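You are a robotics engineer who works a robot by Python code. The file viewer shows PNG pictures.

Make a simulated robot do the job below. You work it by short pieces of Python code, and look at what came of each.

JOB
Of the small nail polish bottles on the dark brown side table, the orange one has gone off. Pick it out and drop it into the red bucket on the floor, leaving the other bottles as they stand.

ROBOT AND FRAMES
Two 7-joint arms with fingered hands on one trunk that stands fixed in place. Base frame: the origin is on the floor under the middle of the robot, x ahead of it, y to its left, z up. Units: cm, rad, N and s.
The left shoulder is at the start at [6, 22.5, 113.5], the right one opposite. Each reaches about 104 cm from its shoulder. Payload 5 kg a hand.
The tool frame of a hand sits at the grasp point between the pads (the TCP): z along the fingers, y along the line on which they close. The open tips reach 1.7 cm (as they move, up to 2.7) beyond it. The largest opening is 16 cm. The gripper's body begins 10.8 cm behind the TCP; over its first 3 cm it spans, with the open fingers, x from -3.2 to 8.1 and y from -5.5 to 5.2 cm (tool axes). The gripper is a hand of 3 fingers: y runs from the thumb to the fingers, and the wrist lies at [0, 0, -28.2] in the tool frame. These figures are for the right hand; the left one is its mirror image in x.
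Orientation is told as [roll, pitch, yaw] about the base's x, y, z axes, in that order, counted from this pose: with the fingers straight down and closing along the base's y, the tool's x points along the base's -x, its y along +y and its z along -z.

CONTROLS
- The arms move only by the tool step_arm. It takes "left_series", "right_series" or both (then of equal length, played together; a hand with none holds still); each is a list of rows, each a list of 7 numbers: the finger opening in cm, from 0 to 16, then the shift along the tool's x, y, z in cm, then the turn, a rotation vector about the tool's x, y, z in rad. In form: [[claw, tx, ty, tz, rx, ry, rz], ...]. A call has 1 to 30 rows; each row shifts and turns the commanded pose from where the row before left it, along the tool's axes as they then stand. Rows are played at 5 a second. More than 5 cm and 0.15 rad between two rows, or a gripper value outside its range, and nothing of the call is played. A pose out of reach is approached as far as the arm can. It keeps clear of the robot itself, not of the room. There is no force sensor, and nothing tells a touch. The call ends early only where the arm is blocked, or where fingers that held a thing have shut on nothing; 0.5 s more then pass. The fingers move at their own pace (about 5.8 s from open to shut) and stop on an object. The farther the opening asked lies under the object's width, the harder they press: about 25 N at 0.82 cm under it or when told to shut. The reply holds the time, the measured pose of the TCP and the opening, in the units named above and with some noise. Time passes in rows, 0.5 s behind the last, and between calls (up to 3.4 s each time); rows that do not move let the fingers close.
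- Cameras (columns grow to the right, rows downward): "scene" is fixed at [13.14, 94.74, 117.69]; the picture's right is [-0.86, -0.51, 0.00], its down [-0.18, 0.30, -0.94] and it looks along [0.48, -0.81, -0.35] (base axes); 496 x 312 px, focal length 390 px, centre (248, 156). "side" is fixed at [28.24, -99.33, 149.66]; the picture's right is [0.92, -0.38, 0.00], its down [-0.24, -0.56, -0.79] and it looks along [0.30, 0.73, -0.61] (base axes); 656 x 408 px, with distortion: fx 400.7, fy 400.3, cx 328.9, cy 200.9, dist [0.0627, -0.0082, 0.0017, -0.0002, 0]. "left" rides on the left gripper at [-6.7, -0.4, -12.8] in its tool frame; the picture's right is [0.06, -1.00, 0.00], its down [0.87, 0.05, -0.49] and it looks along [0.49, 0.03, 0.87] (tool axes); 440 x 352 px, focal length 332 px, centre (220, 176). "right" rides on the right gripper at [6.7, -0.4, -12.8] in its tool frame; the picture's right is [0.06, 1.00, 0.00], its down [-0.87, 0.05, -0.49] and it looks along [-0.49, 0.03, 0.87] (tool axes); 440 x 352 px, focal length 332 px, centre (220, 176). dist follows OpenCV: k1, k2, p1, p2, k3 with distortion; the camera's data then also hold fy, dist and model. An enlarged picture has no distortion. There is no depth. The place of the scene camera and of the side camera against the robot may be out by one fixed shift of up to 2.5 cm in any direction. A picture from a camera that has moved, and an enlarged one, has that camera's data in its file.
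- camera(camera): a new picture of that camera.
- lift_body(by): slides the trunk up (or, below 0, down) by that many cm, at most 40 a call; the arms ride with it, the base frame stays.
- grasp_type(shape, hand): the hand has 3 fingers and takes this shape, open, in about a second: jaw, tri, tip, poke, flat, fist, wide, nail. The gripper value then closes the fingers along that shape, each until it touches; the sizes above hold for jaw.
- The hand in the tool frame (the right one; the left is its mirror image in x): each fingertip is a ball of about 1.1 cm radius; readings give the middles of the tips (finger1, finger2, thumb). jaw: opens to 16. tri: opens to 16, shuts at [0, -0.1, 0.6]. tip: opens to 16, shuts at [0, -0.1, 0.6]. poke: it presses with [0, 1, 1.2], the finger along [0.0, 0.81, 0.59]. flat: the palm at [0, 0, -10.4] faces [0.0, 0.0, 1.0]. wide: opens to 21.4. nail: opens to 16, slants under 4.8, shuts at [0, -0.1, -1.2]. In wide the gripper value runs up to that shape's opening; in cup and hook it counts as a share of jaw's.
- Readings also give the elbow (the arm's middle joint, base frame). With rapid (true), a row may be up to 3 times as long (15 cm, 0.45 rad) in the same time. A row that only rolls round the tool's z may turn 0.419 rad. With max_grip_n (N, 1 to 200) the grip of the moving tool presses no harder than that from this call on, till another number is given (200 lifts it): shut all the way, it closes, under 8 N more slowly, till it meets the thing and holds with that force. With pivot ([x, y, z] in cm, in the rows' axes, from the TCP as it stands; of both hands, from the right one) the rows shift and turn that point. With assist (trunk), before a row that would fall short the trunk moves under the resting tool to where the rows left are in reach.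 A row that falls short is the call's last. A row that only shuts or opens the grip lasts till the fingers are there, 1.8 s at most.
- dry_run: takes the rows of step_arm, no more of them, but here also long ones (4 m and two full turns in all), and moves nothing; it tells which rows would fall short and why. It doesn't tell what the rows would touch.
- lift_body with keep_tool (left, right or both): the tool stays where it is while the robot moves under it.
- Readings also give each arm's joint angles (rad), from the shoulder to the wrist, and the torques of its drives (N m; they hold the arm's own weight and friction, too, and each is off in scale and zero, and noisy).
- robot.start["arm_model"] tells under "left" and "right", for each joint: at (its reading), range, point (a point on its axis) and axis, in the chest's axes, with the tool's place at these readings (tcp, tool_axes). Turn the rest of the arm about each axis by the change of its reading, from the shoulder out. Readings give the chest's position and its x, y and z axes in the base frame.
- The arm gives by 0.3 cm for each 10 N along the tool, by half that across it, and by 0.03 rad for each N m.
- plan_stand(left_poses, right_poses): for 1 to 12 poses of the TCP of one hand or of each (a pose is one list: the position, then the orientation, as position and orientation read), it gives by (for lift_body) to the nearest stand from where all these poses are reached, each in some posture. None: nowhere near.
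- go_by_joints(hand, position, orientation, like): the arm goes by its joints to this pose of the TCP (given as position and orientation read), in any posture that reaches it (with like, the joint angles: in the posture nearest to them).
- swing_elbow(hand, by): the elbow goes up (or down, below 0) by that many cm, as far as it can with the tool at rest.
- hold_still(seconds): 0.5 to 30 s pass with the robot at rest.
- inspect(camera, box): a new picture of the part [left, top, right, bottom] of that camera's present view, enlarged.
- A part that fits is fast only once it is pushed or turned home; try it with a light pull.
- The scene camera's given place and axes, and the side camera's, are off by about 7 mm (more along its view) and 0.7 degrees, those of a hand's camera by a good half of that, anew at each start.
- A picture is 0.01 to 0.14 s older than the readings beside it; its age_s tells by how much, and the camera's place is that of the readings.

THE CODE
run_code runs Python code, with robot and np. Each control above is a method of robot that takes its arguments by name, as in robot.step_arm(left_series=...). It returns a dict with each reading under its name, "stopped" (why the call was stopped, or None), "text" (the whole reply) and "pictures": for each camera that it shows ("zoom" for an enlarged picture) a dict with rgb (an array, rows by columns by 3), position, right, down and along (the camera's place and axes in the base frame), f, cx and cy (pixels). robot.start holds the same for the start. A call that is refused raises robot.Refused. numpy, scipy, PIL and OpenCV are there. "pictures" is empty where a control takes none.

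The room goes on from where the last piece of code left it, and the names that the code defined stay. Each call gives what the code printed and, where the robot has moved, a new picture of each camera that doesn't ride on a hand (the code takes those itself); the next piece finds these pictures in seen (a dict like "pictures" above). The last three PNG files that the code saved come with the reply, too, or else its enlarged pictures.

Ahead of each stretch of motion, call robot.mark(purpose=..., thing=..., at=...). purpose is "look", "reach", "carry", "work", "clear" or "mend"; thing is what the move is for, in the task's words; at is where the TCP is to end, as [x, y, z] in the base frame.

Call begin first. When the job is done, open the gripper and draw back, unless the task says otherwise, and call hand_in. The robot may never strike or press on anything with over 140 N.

Request:
begin()

```text
The code runs in /workdir/runs/start0.
time: 0.0
left_position: [59.69, 27.43, 100.69]
left_orientation: [-0.001, 0.0, 0.0]
left_opening: 15.99
left_shape: jaw
left_fingertips: [[-1.52, 9.15, 0.66], [1.5, 9.16, 0.61], [0.02, -9.18, 0.48]]
left_joint angles: [-0.086, 0.501, -0.103, 1.689, -0.679, 1.154, 1.461]
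left_joint torques: [-7.05, -24.94, 4.95, -7.8, -0.17, -0.03, 0.06]
left_elbow: [28.86, 32.31, 145.24]
right_position: [55.57, -22.62, 104.98]
right_orientation: [-0.002, 0.0, 0.0]
right_opening: 16.0
right_shape: jaw
right_fingertips: [[1.44, 9.0, 0.7], [-1.49, 8.89, 0.69], [0.0, -9.24, 0.52]]
right_joint angles: [-0.061, 0.389, 0.089, 1.794, -0.784, 1.243, -1.531]
right_joint torques: [-7.21, -18.2, 6.61, -8.33, 0.1, -0.07, 0.35]
right_elbow: [24.95, -33.17, 147.62]
trunk travel left (down, up): [-52.3, 6.7]
chest position: [0.08, 0.06, 113.47]
chest axes: [[1.0, 0.0, -0.0001], [0.0, 1.0, 0.0], [0.0001, 0.0, 1.0]]
at 0 s; pictures: scene, side
```

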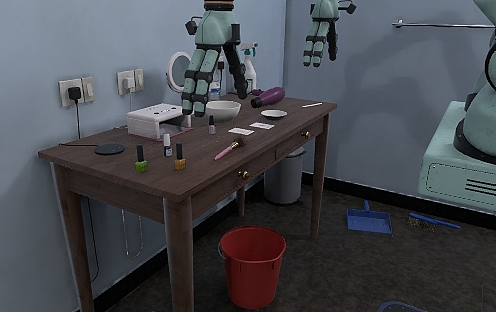

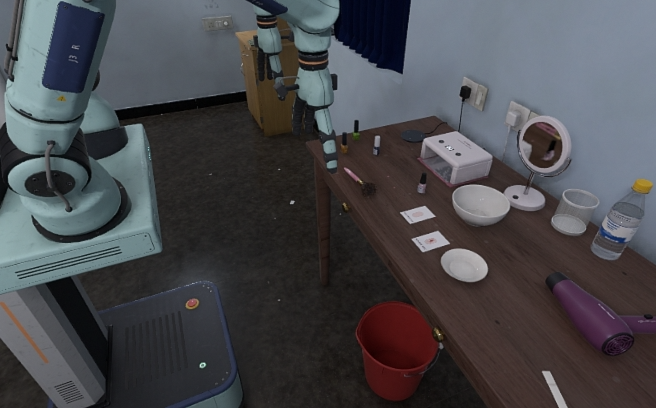

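```python
from PIL import Image
import json
print(robot.start.keys())
z1=robot.inspect(camera="scene",box=[120,110,230,185])['pictures']['zoom']
z2=robot.inspect(camera="side",box=[320,105,440,205])['pictures']['zoom']
l=robot.camera(camera="left")['pictures']['left']
for n,z in (('z1',z1),('z2',z2),('l',l)):
    Image.fromarray(z['rgb']).save(n+'.png'); print({k:v for k,v in z.items() if k!='rgb'},z['rgb'].shape)
```

```text
dict_keys(['stopped', 'text', 'time', 'left_position', 'left_orientation', 'left_opening', 'left_shape', 'left_fingertips', 'left_joint angles', 'left_joint torques', 'left_elbow', 'right_position', 'right_orientation', 'right_opening', 'right_shape', 'right_fingertips', 'right_joint angles', 'right_joint torques', 'right_elbow', 'trunk travel left (down, up)', 'chest position', 'chest axes', 'pictures', 'arm_model'])
{'position': array([ 13.14,  94.74, 117.69]), 'right': array([-0.8612, -0.5083,  0.    ]), 'down': array([-0.1797,  0.3044, -0.9354]), 'along': array([ 0.4755, -0.8056, -0.3535]), 'f': 1622.9, 'cx': 551.7, 'cy': 191.4, 'age_s': 0.06} (312, 496, 3)
{'position': array([ 28.24, -99.33, 149.66]), 'right': array([ 0.9232, -0.3844,  0.    ]), 'down': array([-0.2352, -0.5648, -0.791 ]), 'along': array([ 0.3041,  0.7302, -0.6118]), 'f': 1652.6, 'cx': 118.3, 'cy': 394.7, 'age_s': 0.064} (412, 656, 3)
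{'position': array([ 66.57,  27.05, 113.44]), 'right': array([-0.0622, -0.9981,  0.002 ]), 'down': array([-0.8692,  0.0552,  0.4914]), 'along': array([-0.4906,  0.0288, -0.871 ]), 'f': 331.9, 'cx': 220.0, 'cy': 176.0, 'age_s': 0.021} (352, 440, 3)
at 0 s; pictures: z1.png, z2.png, l.png
```

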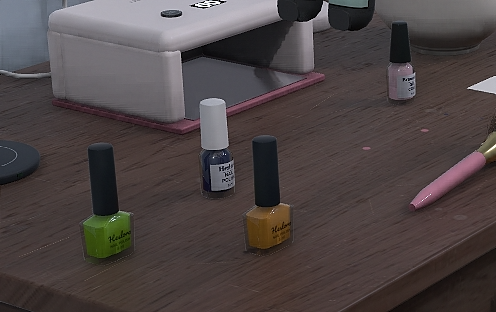

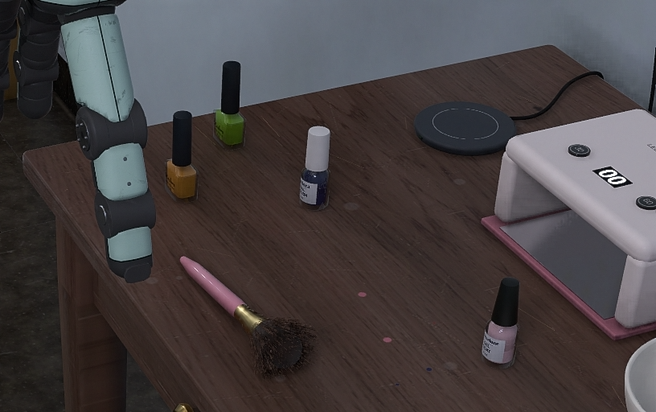

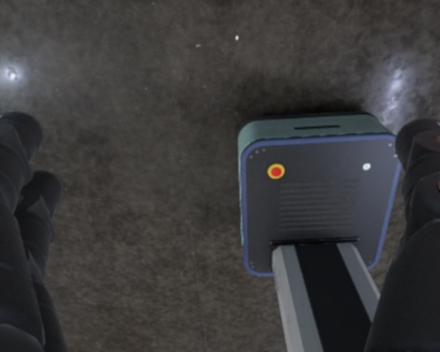

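```python
import cv2
def ray(p,u,v):
    if 'dist' in p:
        K=np.array([[p['f'],0,p['cx']],[0,p['fy'],p['cy']],[0,0,1]])
        x,y=cv2.undistortPoints(np.array([[[u,v]]],float),K,np.array(p['dist']))[0,0]
    else:
        x=(u-p['cx'])/p['f'];y=(v-p['cy'])/p['f']
    d=np.array(p['along'])+x*np.array(p['right'])+y*np.array(p['down'])
    return np.array(p['position'],float),d/np.linalg.norm(d)
def tri(*rs):
    A=np.zeros((3,3));b=np.zeros(3)
    for o,d in rs:
        M=np.eye(3)-np.outer(d,d);A+=M;b+=M@o
    x=np.linalg.solve(A,b)
    return x.round(2),[round(float(np.linalg.norm(np.cross(x-o,d))),2) for o,d in rs]
def onz(r,z):
    o,d=r;return (o+d*(z-o[2])/d[2]).round(2)
def proj(p,X):
    v=np.array(X)-p['position'];z=v@p['along']
    return np.array([p['cx']+p['f']*(v@p['right'])/z,p['cy']+p['f']*(v@p['down'])/z]).round(1)
for n,a,b in [('orange top',(264,139),(182,114)),('orange bottom',(269,246),(182,195)),('green top',(101,146),(231,64)),('green bottom',(108,255),(230,142)),('blue top',(212,101),(319,130)),('blue bottom',(218,192),(314,204)),('pink top',(399,24),(511,281)),('pink bot',(402,98),(498,360)),('brush tip',(413,206),(183,259))]:
    print(n,tri(ray(z1,*a),ray(z2,*b)))
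S=robot.start['pictures']
r=robot.camera(camera="right")['pictures']['right']
b1=robot.inspect(camera="scene",box=[180,200,330,312])['pictures']['zoom']
b2=robot.inspect(camera="side",box=[320,280,500,408])['pictures']['zoom']
for n,z in (('b1',b1),('b2',b2),('r',r)):
    Image.fromarray(z['rgb']).save(n+'.png'); print({k:v for k,v in z.items() if k!='rgb'},z['rgb'].shape)
```

```text
orange top (array([82.14, 15.59, 82.24]), [0.24, 0.24])
orange bottom (array([82.35, 15.47, 74.31]), [0.32, 0.32])
green top (array([90.15, 22.51, 82.32]), [0.32, 0.32])
green bottom (array([90.47, 22.51, 74.37]), [0.41, 0.41])
blue top (array([92.19,  9.53, 81.65]), [0.24, 0.24])
blue bottom (array([92.3 ,  9.44, 74.43]), [0.3, 0.3])
pink top (array([ 94.2 , -16.48,  81.49]), [0.03, 0.03])
pink bot (array([ 94.18, -16.7 ,  74.57]), [0.15, 0.15])
brush tip (array([77.64,  5.06, 74.84]), [0.18, 0.18])
{'position': array([ 13.14,  94.74, 117.69]), 'right': array([-0.8612, -0.5083,  0.    ]), 'down': array([-0.1797,  0.3044, -0.9354]), 'along': array([ 0.4755, -0.8056, -0.3535]), 'f': 1086.8, 'cx': 228.5, 'cy': -122.6, 'age_s': 0.06} (312, 496, 3)
{'position': array([ 28.24, -99.33, 149.66]), 'right': array([ 0.9232, -0.3844,  0.    ]), 'down': array([-0.2352, -0.5648, -0.791 ]), 'along': array([ 0.3041,  0.7302, -0.6118]), 'f': 1312.9, 'cx': 65.8, 'cy': -255.5, 'age_s': 0.064} (412, 656, 3)
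{'position': array([ 49.05, -23.14, 117.74]), 'right': array([-6.100e-02,  9.982e-01, -2.000e-04]), 'down': array([0.869 , 0.0532, 0.4919]), 'along': array([ 0.4911,  0.0298, -0.8706]), 'f': 331.9, 'cx': 220.0, 'cy': 176.0, 'age_s': 0.042} (352, 440, 3)
at 0 s; pictures: b1.png, b2.png, r.png
```

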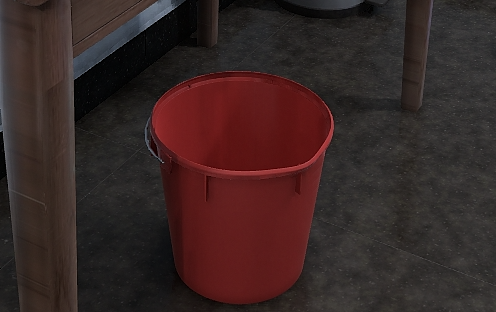

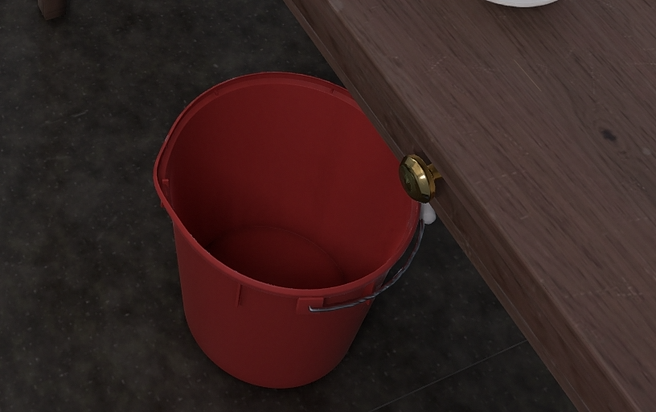

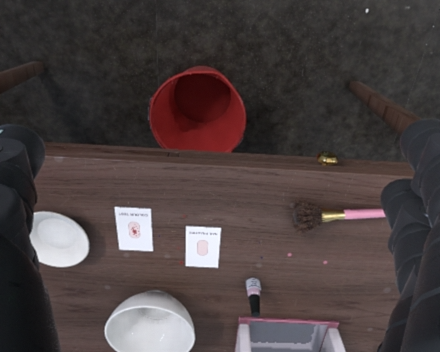

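```python
from scipy.optimize import least_squares
rim1=[(151,122),(160,97),(190,78),(230,71),(280,77),(315,94),(333,120),(320,158),(280,174),(235,178),(195,170),(165,150)]
rim2=[(154,175),(170,131),(200,94),(240,76),(285,71),(330,81),(418,225),(390,268),(340,291),(290,294),(240,281),(195,250),(165,208)]
rim3=[(149,110),(160,87),(180,72),(220,72),(238,92),(246,118),(240,143),(156,140)]
def res(p,L):
    return [np.hypot(*(onz(ray(c,*q),0)[:2]*0+ (lambda r:(r[0]+r[1]*(p[2]-r[0][2])/r[1][2]))(ray(c,*q))[:2]-p[:2]))-p[3] for c,Q in L for q in Q]
for L in ([(b1,rim1),(b2,rim2)],[(b1,rim1),(b2,rim2),(r,rim3)]):
    s=least_squares(res,[70,-25,28,13],args=(L,));print(s.x,np.round(s.fun,1))
print('pink r', tri(ray(r,255,312),ray(z1,399,24),ray(z2,511,281)), onz(ray(r,255,312),81.5), onz(ray(r,253,283),74.5))
print('edge r',[onz(ray(r,*q),74.3) for q in [(60,156),(220,165),(400,175)]])
print('corners',tri(ray(S['scene'],178,197),ray(z2,24,154)), onz(ray(S['scene'],337,104),74.3), onz(ray(S['scene'],38,153),74.3))
print('edge side',[onz(ray(b2,*q),74.3) for q in [(305,0),(450,185),(625,410)]])
print('knob',tri(ray(S['scene'],245,175),ray(S['side'],343,208),ray(r,327,158)))
print(json.dumps(robot.start['arm_model']['left'],default=lambda a:np.array(a).tolist()))
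r2=robot.inspect(camera="right",box=[170,190,390,352])['pictures']['zoom']
o1=robot.inspect(camera="scene",box=[155,138,207,172])['pictures']['zoom']
o2=robot.inspect(camera="side",box=[320,125,372,158])['pictures']['zoom']
for n,z in (('r2',r2),('o1',o1),('o2',o2)):
    Image.fromarray(z['rgb']).resize((z['rgb'].shape[1]*2,z['rgb'].shape[0]*2),Image.LANCZOS).save(n+'.png')
```

```text
[ 84.03240625 -29.84000408  23.52240964  14.34349982] [-0.2  0.5  0.8  0.4 -0.2 -0.5 -0.5  0.4  0.1  0.2  0.1 -0.4  0.7 -0.2
 -0.3 -0.4 -0.2 -0.2 -0.1 -0.1 -0.3 -0.2  0.   0.1  0.4]
[ 83.72594058 -29.18285693  23.74718504  14.38987583] [-0.3  0.5  1.   0.7  0.1 -0.3 -0.5  0.1 -0.3 -0.3 -0.3 -0.7  0.2 -1.
 -1.1 -1.2 -0.9 -0.6  0.5  0.6  0.4  0.3  0.3  0.1  0.  -1.3 -1.1  0.
  1.9  1.4  1.5  1.6 -1.3]
pink r (array([ 94.14, -15.58,  81.57]), [0.9, 0.5, 0.73]) [ 94.59 -14.64  81.5 ] [ 95.52 -14.26  74.5 ]
edge r [array([ 71.64, -45.08,  74.3 ]), array([ 71.69, -21.77,  74.3 ]), array([71.73,  5.3 , 74.3 ])]
corners (array([72.19, 28.57, 73.74]), [0.25, 0.25]) [ 70.59 -87.71  74.3 ] [130.98  27.79  74.3 ]
edge side [array([ 70.22, -45.18,  74.3 ]), array([ 70.8 , -62.54,  74.3 ]), array([ 71.26, -78.48,  74.3 ])]
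knob (array([72.8 , -4.35, 66.91]), [0.48, 1.04, 0.9])
{"at": [-0.08639, 0.50126, -0.10245, 1.6893, -0.67841, 1.15349, 1.46049], "range": [[-2.25147, 2.25147], [-1.46608, 2.05949], [-2.56563, 2.56563], [0.03491, 2.56563], [-2.86234, 2.86234], [-2.86234, 2.86234], [-3.00197, 3.00197]], "point": [[5.99, 16.62, -16.03], [5.99, 22.48, 0.01], [11.76, 25.63, 10.11], [28.63, 32.46, 31.89], [40.1, 31.49, 28.65], [59.69, 27.44, 15.34], [59.69, 27.44, 8.34]], "axis": [[-0.0001, 0.3429, 0.9394], [0.0863, 0.9359, -0.3416], [-0.4787, -0.2618, -0.8381], [-0.0036, 0.9551, -0.2963], [-0.8152, 0.1688, 0.554], [-0.0954, 0.8607, 0.5002], [0.0, 0.0, 1.0]], "slides": [false, false, false, false, false, false, false], "tcp": [59.69, 27.44, -12.83], "tool_axes": [[-1.0, -0.0001, 0.0], [-0.0001, 1.0, 0.0], [0.0, 0.0, -1.0]]}
at 0 s; pictures: r2.png, o1.png, o2.png
```

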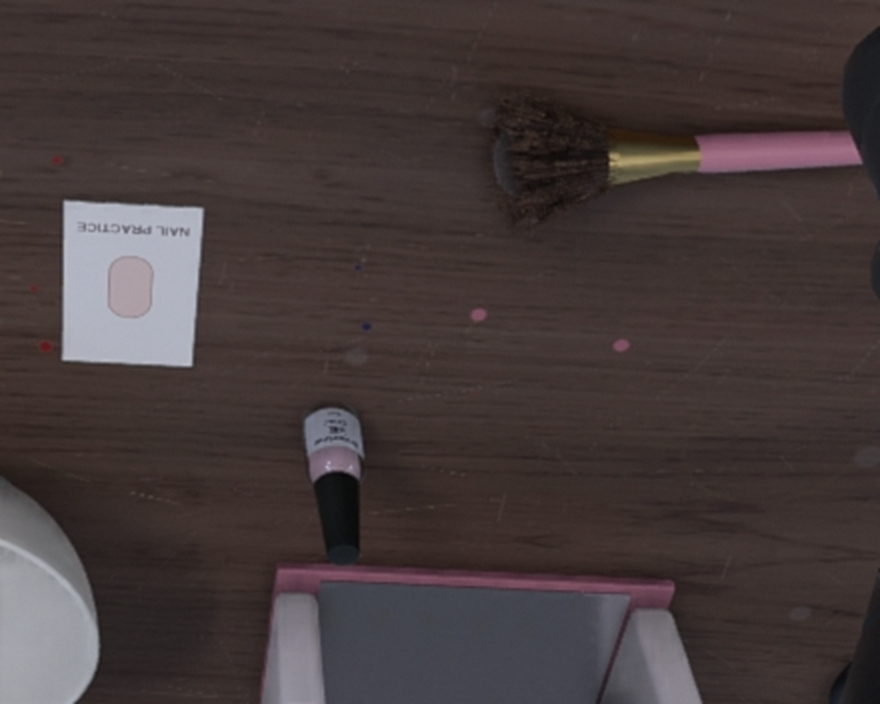

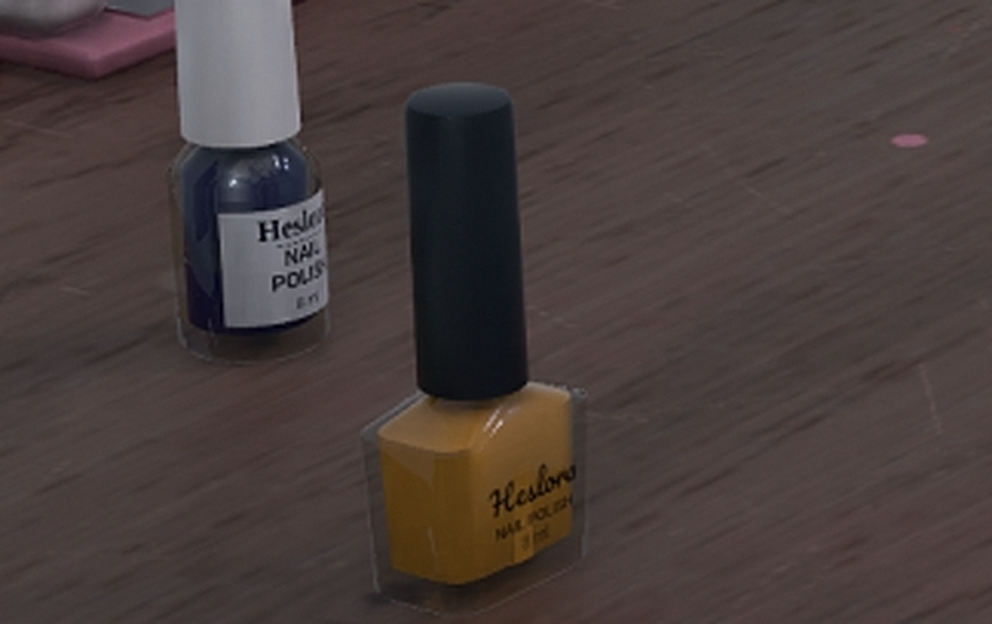

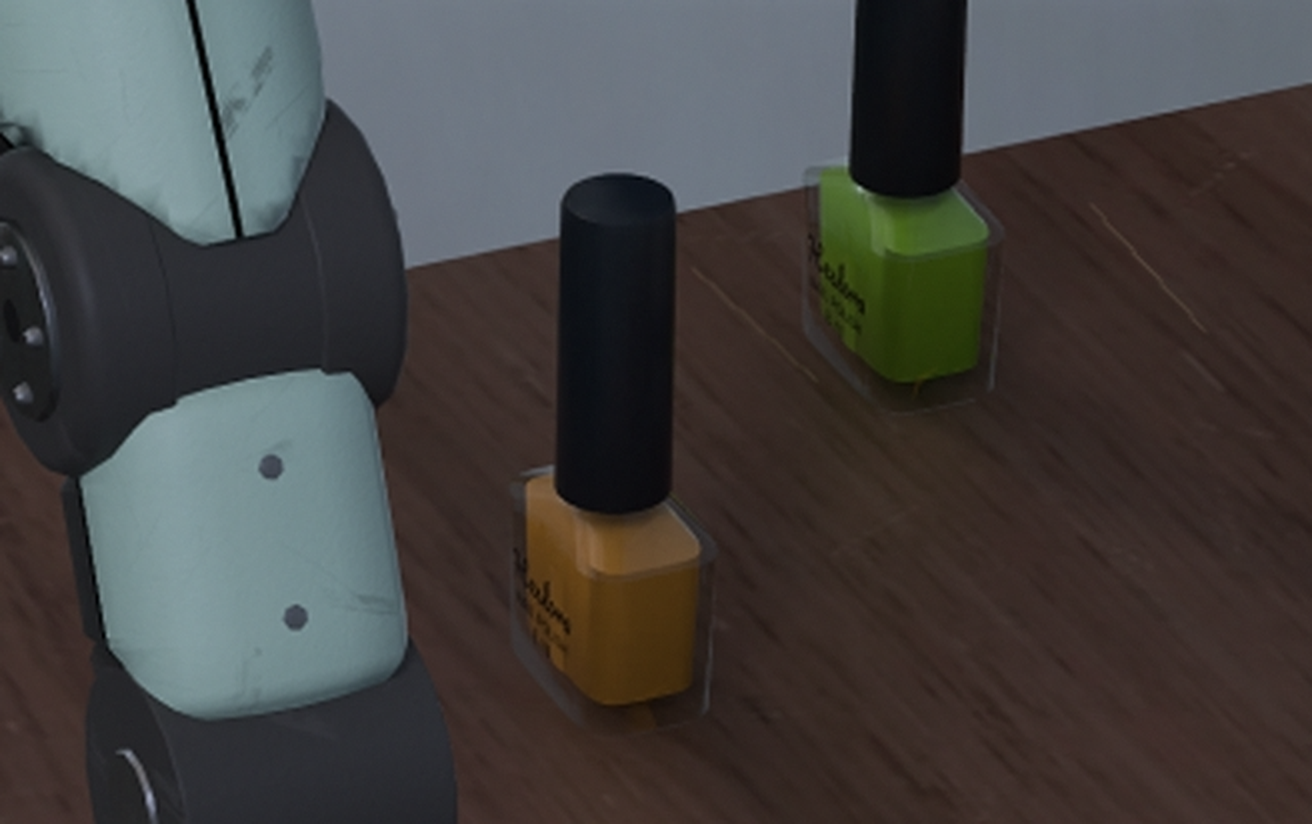

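```python
from scipy.spatial.transform import Rotation as Rot, Slerp
R0=np.diag([-1.,1,-1])
def RM(o): return Rot.from_euler('xyz',o).as_matrix()@R0
def save(z,n,k=2): Image.fromarray(z['rgb']).resize((z['rgb'].shape[1]*k,z['rgb'].shape[0]*k),Image.LANCZOS).save(n+'.png')
f1=robot.inspect(camera="scene",box=[160,40,280,120])['pictures']['zoom'];save(f1,'f1')
f2=robot.inspect(camera="side",box=[230,50,420,180])['pictures']['zoom'];save(f2,'f2')
f3=robot.inspect(camera="scene",box=[150,90,370,240])['pictures']['zoom'];save(f3,'f3')
for poses in ([[82.2,16.5,80,0,-1.1,0.5]],[[83,-28.5,30,0,-0.85,0]],[[82.2,16.5,80,0,-1.1,0.5],[62,-10,82,0,-1.0,0.2],[62,-25,50,0,-0.9,0],[83,-28.5,30,0,-0.85,0]]):
    print(robot.plan_stand(right_poses=poses)['text'])
print(json.dumps(robot.start['arm_model']['right'],default=lambda a:np.array(a).tolist()))
```

```text
by: -20.0
by: -50.0
by: -40.0
{"at": [-0.06196, 0.38938, 0.08954, 1.79333, -0.784, 1.24337, -1.53135], "range": [[-2.25147, 2.25147], [-1.46608, 2.05949], [-2.56563, 2.56563], [0.03491, 2.56563], [-2.86234, 2.86234], [-2.86234, 2.86234], [-3.00197, 3.00197]], "point": [[5.99, -16.63, -16.03], [5.99, -22.48, 0.01], [10.55, -26.04, 10.58], [24.76, -33.3, 34.05], [36.12, -30.51, 31.57], [55.54, -22.68, 19.77], [55.54, -22.68, 12.77]], "axis": [[0.0001, 0.3429, -0.9394], [-0.0619, 0.9376, 0.3423], [0.3789, -0.2952, 0.8771], [-0.1443, 0.9173, 0.371], [0.808, 0.3257, -0.4911], [-0.0337, 0.8654, -0.5], [0.0002, 0.0002, -1.0]], "slides": [false, false, false, false, false, false, false], "tcp": [55.54, -22.68, -8.41], "tool_axes": [[-1.0, 0.0004, -0.0002], [0.0004, 1.0, 0.0002], [0.0002, 0.0002, -1.0]]}
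at 0 s; pictures: scene, side, f1.png, f2.png, f3.png
```

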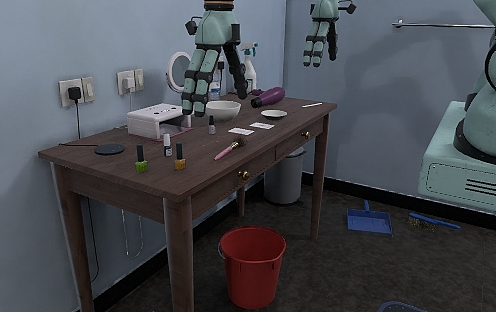

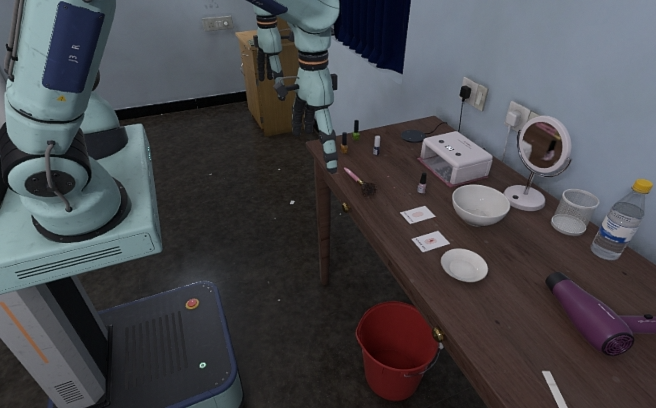

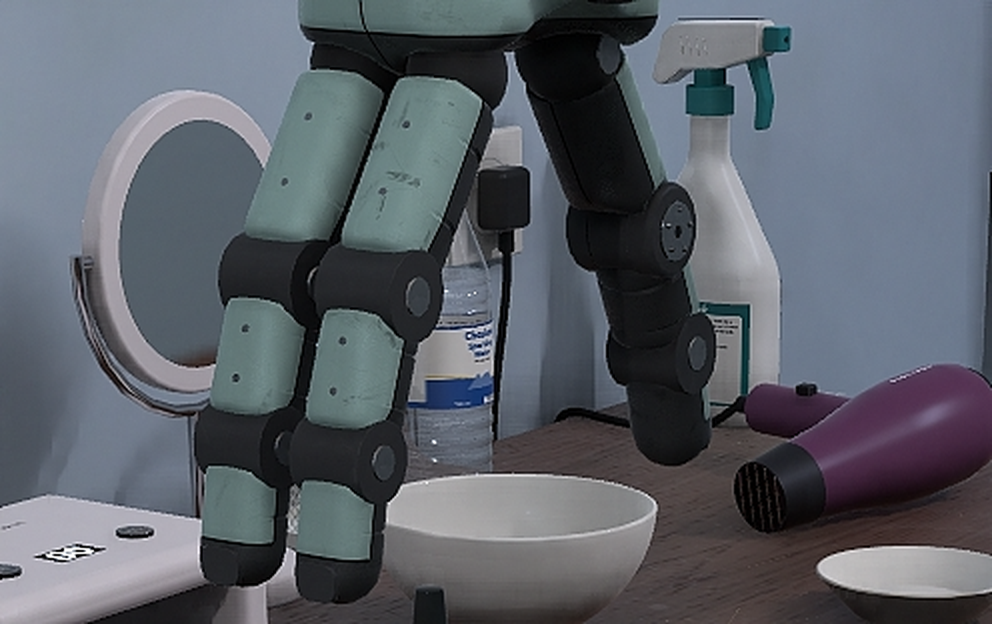

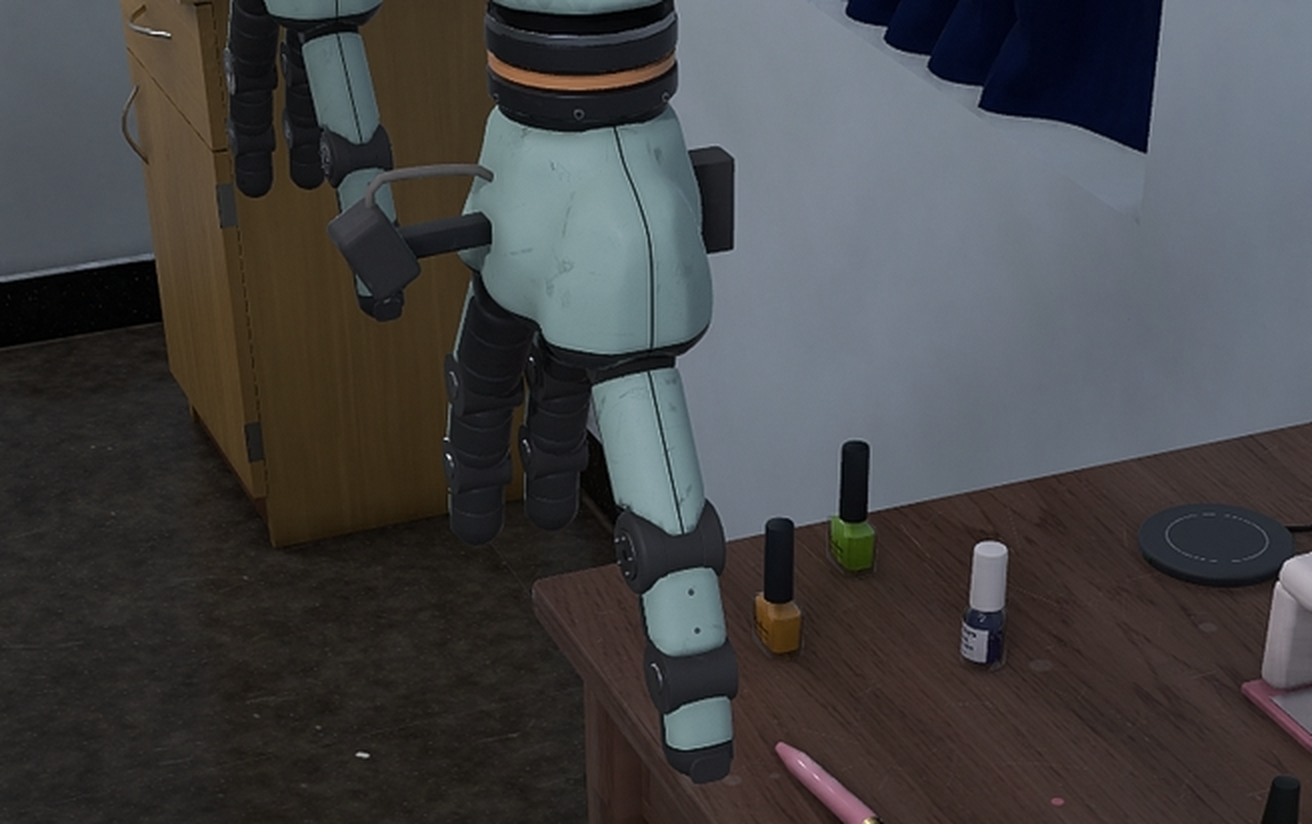

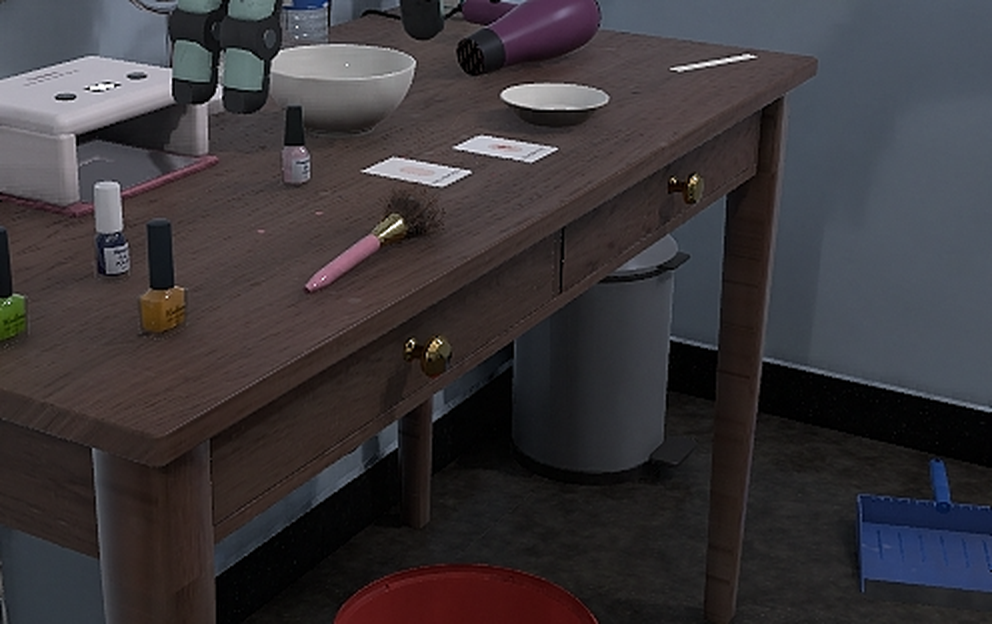

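```python
h=lambda u,v:(u/2,v/2)
for n,a,b in [('cap top',(459,99),(619,200)),('cap bot',(473,384),(613,488)),('bottom',(480,583),(612,680))]:
    print(n,tri(ray(o1,*h(*a)),ray(o2,*h(*b))))
print('cap dia',108/2/o1['f']*((np.array([82.2,15.5,80])-o1['position'])@o1['along']))
st=robot.start
def tips(st,s): return np.array(st[s+'_position'])+np.array(st[s+'_fingertips'])@RM(st[s+'_orientation']).T
def off(c,q,X):
    o,d=ray(c,*q);v=X-o;return (v-d*(v@d)).round(2)
TL,TR=tips(st,'left'),tips(st,'right')
print(TL,TR)
for c,qs,T in ((f1,[(242,548),(338,565),(671,428)],TL),(f2,[(477,517),(551,503),(698,750)],TR),(f2,[(310,172),(253,178),(381,298)],TL)):
    print([off(c,h(*q),X) for q,X in zip(qs,T)])
def onx(r,x):
    o,d=r;return (o+d*(x-o[0])/d[0]).round(1)
print('apron',[onx(ray(f3,*h(*q)),74.5) for q in [(216,545),(562,305),(755,178)]])
def rows_to(p0,Ra,wps,claw):
    rows=[];p=np.array(p0,float);R=Ra
    for i,(q,Rq) in enumerate(wps):
        c=claw[i] if hasattr(claw,'__len__') else claw
        rows.append([float(c),*map(float,R.T@(np.array(q)-p)),*map(float,Rot.from_matrix(R.T@Rq).as_rotvec())]);p=np.array(q,float);R=Rq
    return rows
p0=np.array(st['right_position']);Ra=RM(st['right_orientation'])
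for pit,yaw in ((-1.22,.5),(-1.22,.7),(-1.22,.3)):
    Rg=RM([0,pit,yaw]);G=np.array([82.5,16.5,80.4])
    print(pit,yaw,robot.dry_run(right_series=rows_to(p0,Ra,[(G-9*Rg[:,2],Rg),(G,Rg)],7))['text'])
```

```text
cap top (array([82.16, 15.5 , 82.21]), [0.25, 0.25])
cap bot (array([82.21, 15.53, 77.54]), [0.26, 0.26])
bottom (array([82.3 , 15.6 , 74.24]), [0.23, 0.23])
cap dia 1.6591754765363127
[[ 61.21        36.57933543 100.02085033]
 [ 58.19        36.58938542 100.07084031]
 [ 59.67        18.24952459 100.21918024]] [[ 54.13       -13.621418   104.26200141]
 [ 57.06       -13.73139778 104.27222139]
 [ 55.57       -31.86102152 104.47848103]]
[array([ 0.13, -0.17,  0.88]), array([ 0.13, -0.21,  0.96]), array([ 0.04, -0.26,  1.17])]
[array([-0.84,  1.11,  1.52]), array([-0.9 ,  1.13,  1.47]), array([-0.79,  1.47,  1.59])]
[array([-1.09,  1.12,  2.2 ]), array([-0.93,  1.04,  2.16]), array([-0.99,  1.21,  2.12])]
apron [array([74.5, 20.9, 62.6]), array([ 74.5, -30.2,  62.2]), array([ 74.5, -80.5,  61. ])]
-1.22 0.5 every row is in reach
right fingertips at the last pose, as now bent (base frame): [[78.3, 24.5, 78.9], [79.2, 24.9, 81.7], [87.3, 8.6, 80.4]]
-1.22 0.7 every row is in reach
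right fingertips at the last pose, as now bent (base frame): [[76.8, 23.5, 78.9], [77.6, 24.1, 81.8], [88.8, 9.8, 80.4]]
-1.22 0.3 every row is in reach
right fingertips at the last pose, as now bent (base frame): [[80.0, 25.1, 78.9], [81.0, 25.4, 81.8], [85.7, 7.8, 80.4]]
at 0 s; pictures: scene, side
```

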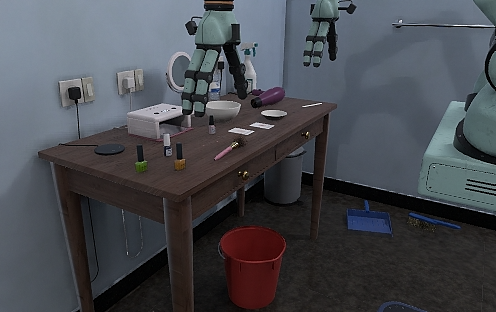

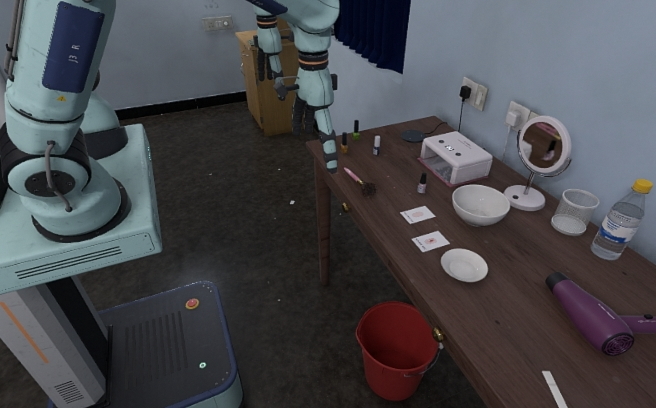

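```python
def ease(n,a=0.3):
    t=np.linspace(0,1,2001);v=np.minimum(1,np.minimum(t,1-t)/a);v=np.sin(v*np.pi/2)
    s=np.cumsum(v);s/=s[-1];return np.interp(np.arange(1,n+1)/n,t,s)
def line(p0,Ra,p1,Rb,n):
    sl=Slerp([0,1],Rot.from_matrix([Ra,Rb]))
    return [(p0+(p1-p0)*s,sl(min(s,1)).as_matrix()) for s in ease(n)]
def chk(rows):
    a=np.array(rows);return np.linalg.norm(a[:,1:4],axis=1).max().round(2),np.linalg.norm(a[:,4:],axis=1).max().round(3)
Rg=RM([0,-1.22,.5]);G=np.array([81.5,16.9,81.5]);P=G-9*Rg[:,2]
n=18
rows=rows_to(p0,Ra,line(p0,Ra,P,Rg,n),np.linspace(16,6.5,n+1)[1:])
print(chk(rows));d=robot.dry_run(right_series=rows)['text'];print(d)
if d.startswith('every row'):
    robot.mark(purpose="reach",thing="orange nail polish bottle",at=P.tolist())
    st=robot.step_arm(right_series=rows);print(st['text'])
    c1=robot.camera(camera="right")['pictures']['right'];save(c1,'c1')
    s1=robot.inspect(camera="scene",box=[150,105,270,180])['pictures']['zoom'];save(s1,'s1')
    s2=robot.inspect(camera="side",box=[270,95,390,170])['pictures']['zoom'];save(s2,'s2')
```

```text
(np.float64(3.19), np.float64(0.093))
every row is in reach
right fingertips at the last pose, as now bent (base frame): [[69.9, 20.8, 83.1], [70.8, 21.3, 85.9], [78.9, 5.0, 84.5]]
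time: 4.7
left_position: [59.71, 27.44, 100.67]
left_orientation: [-0.001, 0.0, 0.0]
left_opening: 15.99
left_shape: jaw
left_fingertips: [[-1.52, 9.15, 0.66], [1.5, 9.16, 0.61], [0.02, -9.18, 0.48]]
left_joint angles: [-0.086, 0.503, -0.103, 1.689, -0.679, 1.152, 1.461]
left_joint torques: [-7.12, -24.54, 4.84, -7.89, -0.18, 0.09, 0.03]
left_elbow: [28.74, 32.32, 145.37]
right_position: [74.08, 12.91, 84.79]
right_orientation: [-0.002, -1.22, 0.502]
right_opening: 6.12
right_shape: jaw
right_fingertips: [[1.47, 4.03, 0.64], [-1.5, 3.96, 0.69], [-0.04, -4.26, 0.52]]
right_joint angles: [-0.972, 1.546, -0.826, 1.775, 0.293, -1.157, -0.62]
right_joint torques: [-7.81, -27.87, -6.32, -4.24, 1.02, -0.96, 0.36]
right_elbow: [31.07, 7.81, 122.74]
right joints allow a turn about the tool's z of: [6.283, -3.142]
trunk travel left (down, up): [-52.3, 6.7]
chest position: [0.09, 0.07, 113.51]
chest axes: [[1.0, 0.0, -0.0002], [0.0, 1.0, -0.0001], [0.0002, 0.0001, 1.0]]
at 5 s; pictures: scene, side, c1.png, s1.png, s2.png
```

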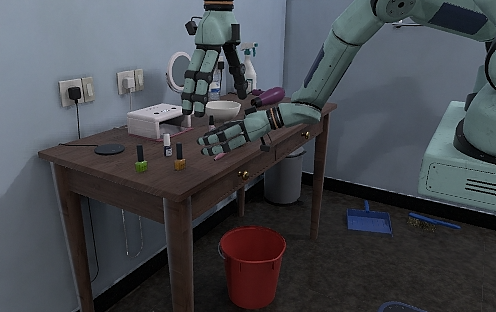

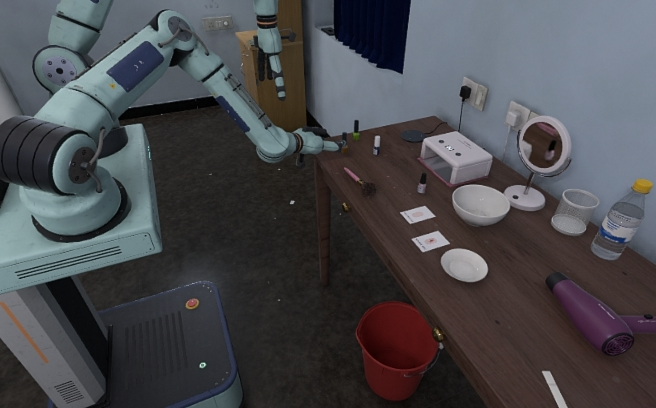

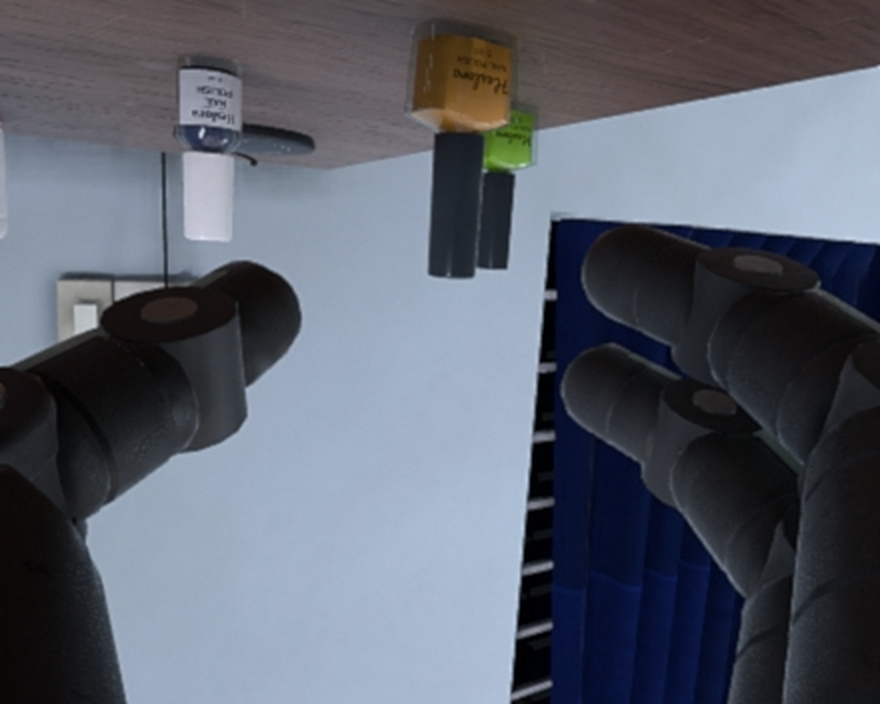

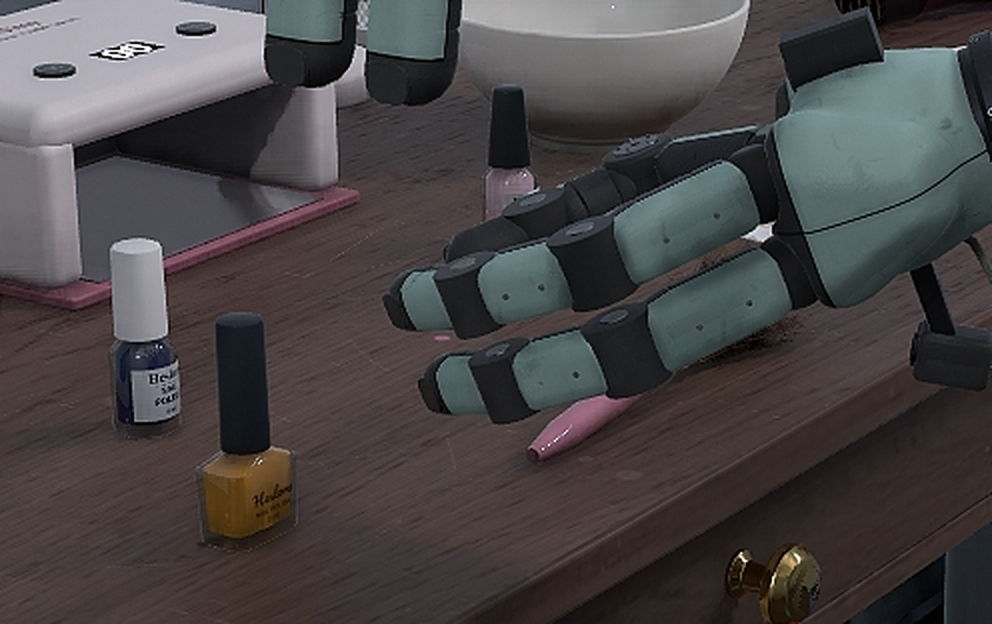

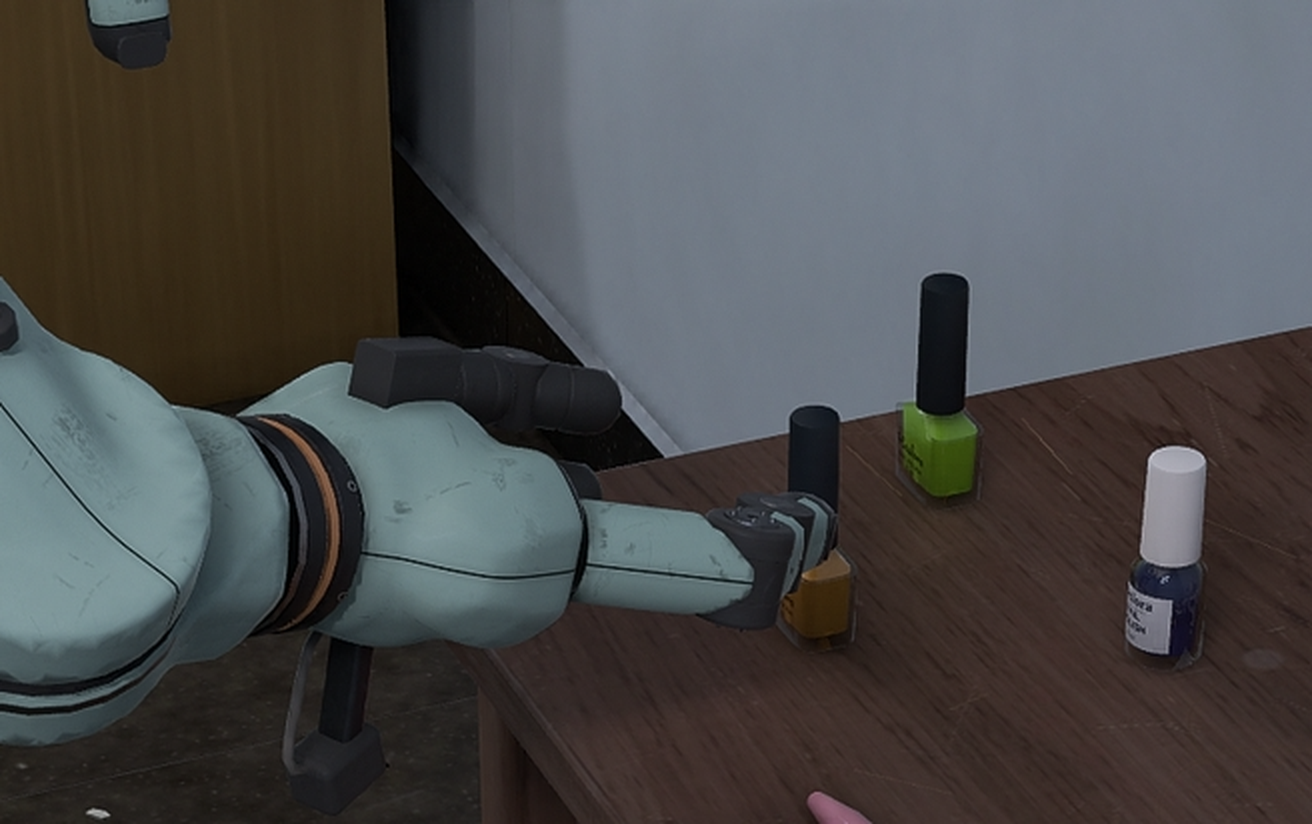

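```python
T=tips(st,'right');print(T)
print('hand',[off(c1,h(*q),X) for q,X in zip([(630,271),(606,386),(250,312)],T)])
os1=[off(s1,h(*q),X) for q,X in zip([(451,382),(417,299)],T)];print('scene',os1)
os2=off(s2,h(590,400),T[1]);print('side',os2)
sh=lambda r,o:(r[0]+o,r[1])
oh=np.mean([off(c1,h(*q),X) for q,X in zip([(630,271),(606,386),(250,312)],T)],0)
pts={}
for n,a,b,c in [('cap top',(451,275),(239,320),(814,417)),('cap bot',(458,135),(246,446),None),('bottom',(463,30),(249,533),None)]:
    rs=[sh(ray(c1,*h(*a)),oh),sh(ray(s1,*h(*b)),np.mean(os1,0))]
    pts[n]=tri(*rs)[0];print(n,tri(*rs))
    if c: print(tri(*rs,sh(ray(s2,*h(*c)),os2)))
print('table edge',[onz(sh(ray(s1,*h(*q)),np.mean(os1,0)),pts['bottom'][2]) for q in [(470,620),(700,465),(880,345)]])
Rn=RM(st['right_orientation']);pn=np.array(st['right_position'])
X=tri(sh(ray(s1,*h(955,358)),np.mean(os1,0)),sh(ray(s2,*h(336,768)),os2));print('cam body',X,Rn.T@(X[0]-pn))
X=tri(sh(ray(s1,*h(463,261)),np.mean(os1,0)),sh(ray(s2,*h(508,353)),os2));print('knuckle',X,Rn.T@(X[0]-pn))
```

```text
[[72.23213642 16.49142686 83.18682133]
 [73.20161827 16.94361171 85.95881227]
 [76.56343938  9.41242532 84.6517964 ]]
hand [array([-0.13,  0.13,  0.06]), array([-0.06,  0.04,  0.08]), array([-0.02,  0.03,  0.12])]
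scene [array([-0.17, -0.48,  0.76]), array([-0.11, -0.42,  0.78])]
side [-1.03  1.43  1.79]
cap top (array([80.59, 16.95, 83.93]), [0.04, 0.04])
(array([80.76, 16.87, 83.89]), [0.17, 0.09, 0.17])
cap bot (array([80.65, 16.93, 79.49]), [0.0, 0.0])
bottom (array([80.76, 16.95, 76.32]), [0.02, 0.02])
table edge [array([70.02, 18.99, 76.32]), array([70.95,  3.86, 76.32]), array([ 71.77, -10.71,  76.32])]
cam body (array([60.28,  4.78, 82.61]), [0.04, 0.04]) [  7.54878998  -0.51522554 -14.2842435 ]
knuckle (array([70.75, 17.61, 87.79]), [0.03, 0.03]) [-2.59131445  5.71914331 -1.65993651]
at 5 s; pictures: none, as the robot has not moved
```

```python
C=np.array([80.7,16.92,81.85]);G=C-Rg@np.array([0,-0.1,0.6])
n=7
rows=rows_to(pn,Rn,line(pn,Rn,G,Rg,n),np.linspace(6.2,4.0,n))
robot.mark(purpose="reach",thing="orange nail polish bottle",at=G.tolist())
st=robot.step_arm(right_series=rows)
def show(st): print(st['stopped'],*[(k,st[k]) for k in ('time','right_position','right_orientation','right_opening','right_fingertips','right_joint angles','right_elbow','left_position','chest position')],sep='\n')
show(st);print(G)
c2=robot.camera(camera="right")['pictures']['right'];save(c2,'c2')
s1=robot.inspect(camera="scene",box=[140,115,240,178])['pictures']['zoom'];save(s1,'s1')
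s2=robot.inspect(camera="side",box=[295,105,395,168])['pictures']['zoom'];save(s2,'s2')
```

```text
None
('time', 6.7)
('right_position', [80.22, 16.81, 81.99])
('right_orientation', [-0.002, -1.22, 0.502])
('right_opening', 3.98)
('right_fingertips', [[1.5, 3.01, 0.62], [-1.53, 3.03, 0.61], [0.04, -2.98, 0.42]])
('right_joint angles', [-0.901, 1.663, -0.853, 1.461, 0.239, -0.939, -0.648])
('right_elbow', [32.87, 7.17, 117.86])
('left_position', [59.7, 27.45, 100.68])
('chest position', [0.08, 0.08, 113.47])
[80.15757511 16.73762133 82.05618745]
at 7 s; pictures: scene, side, c2.png, s1.png, s2.png
```

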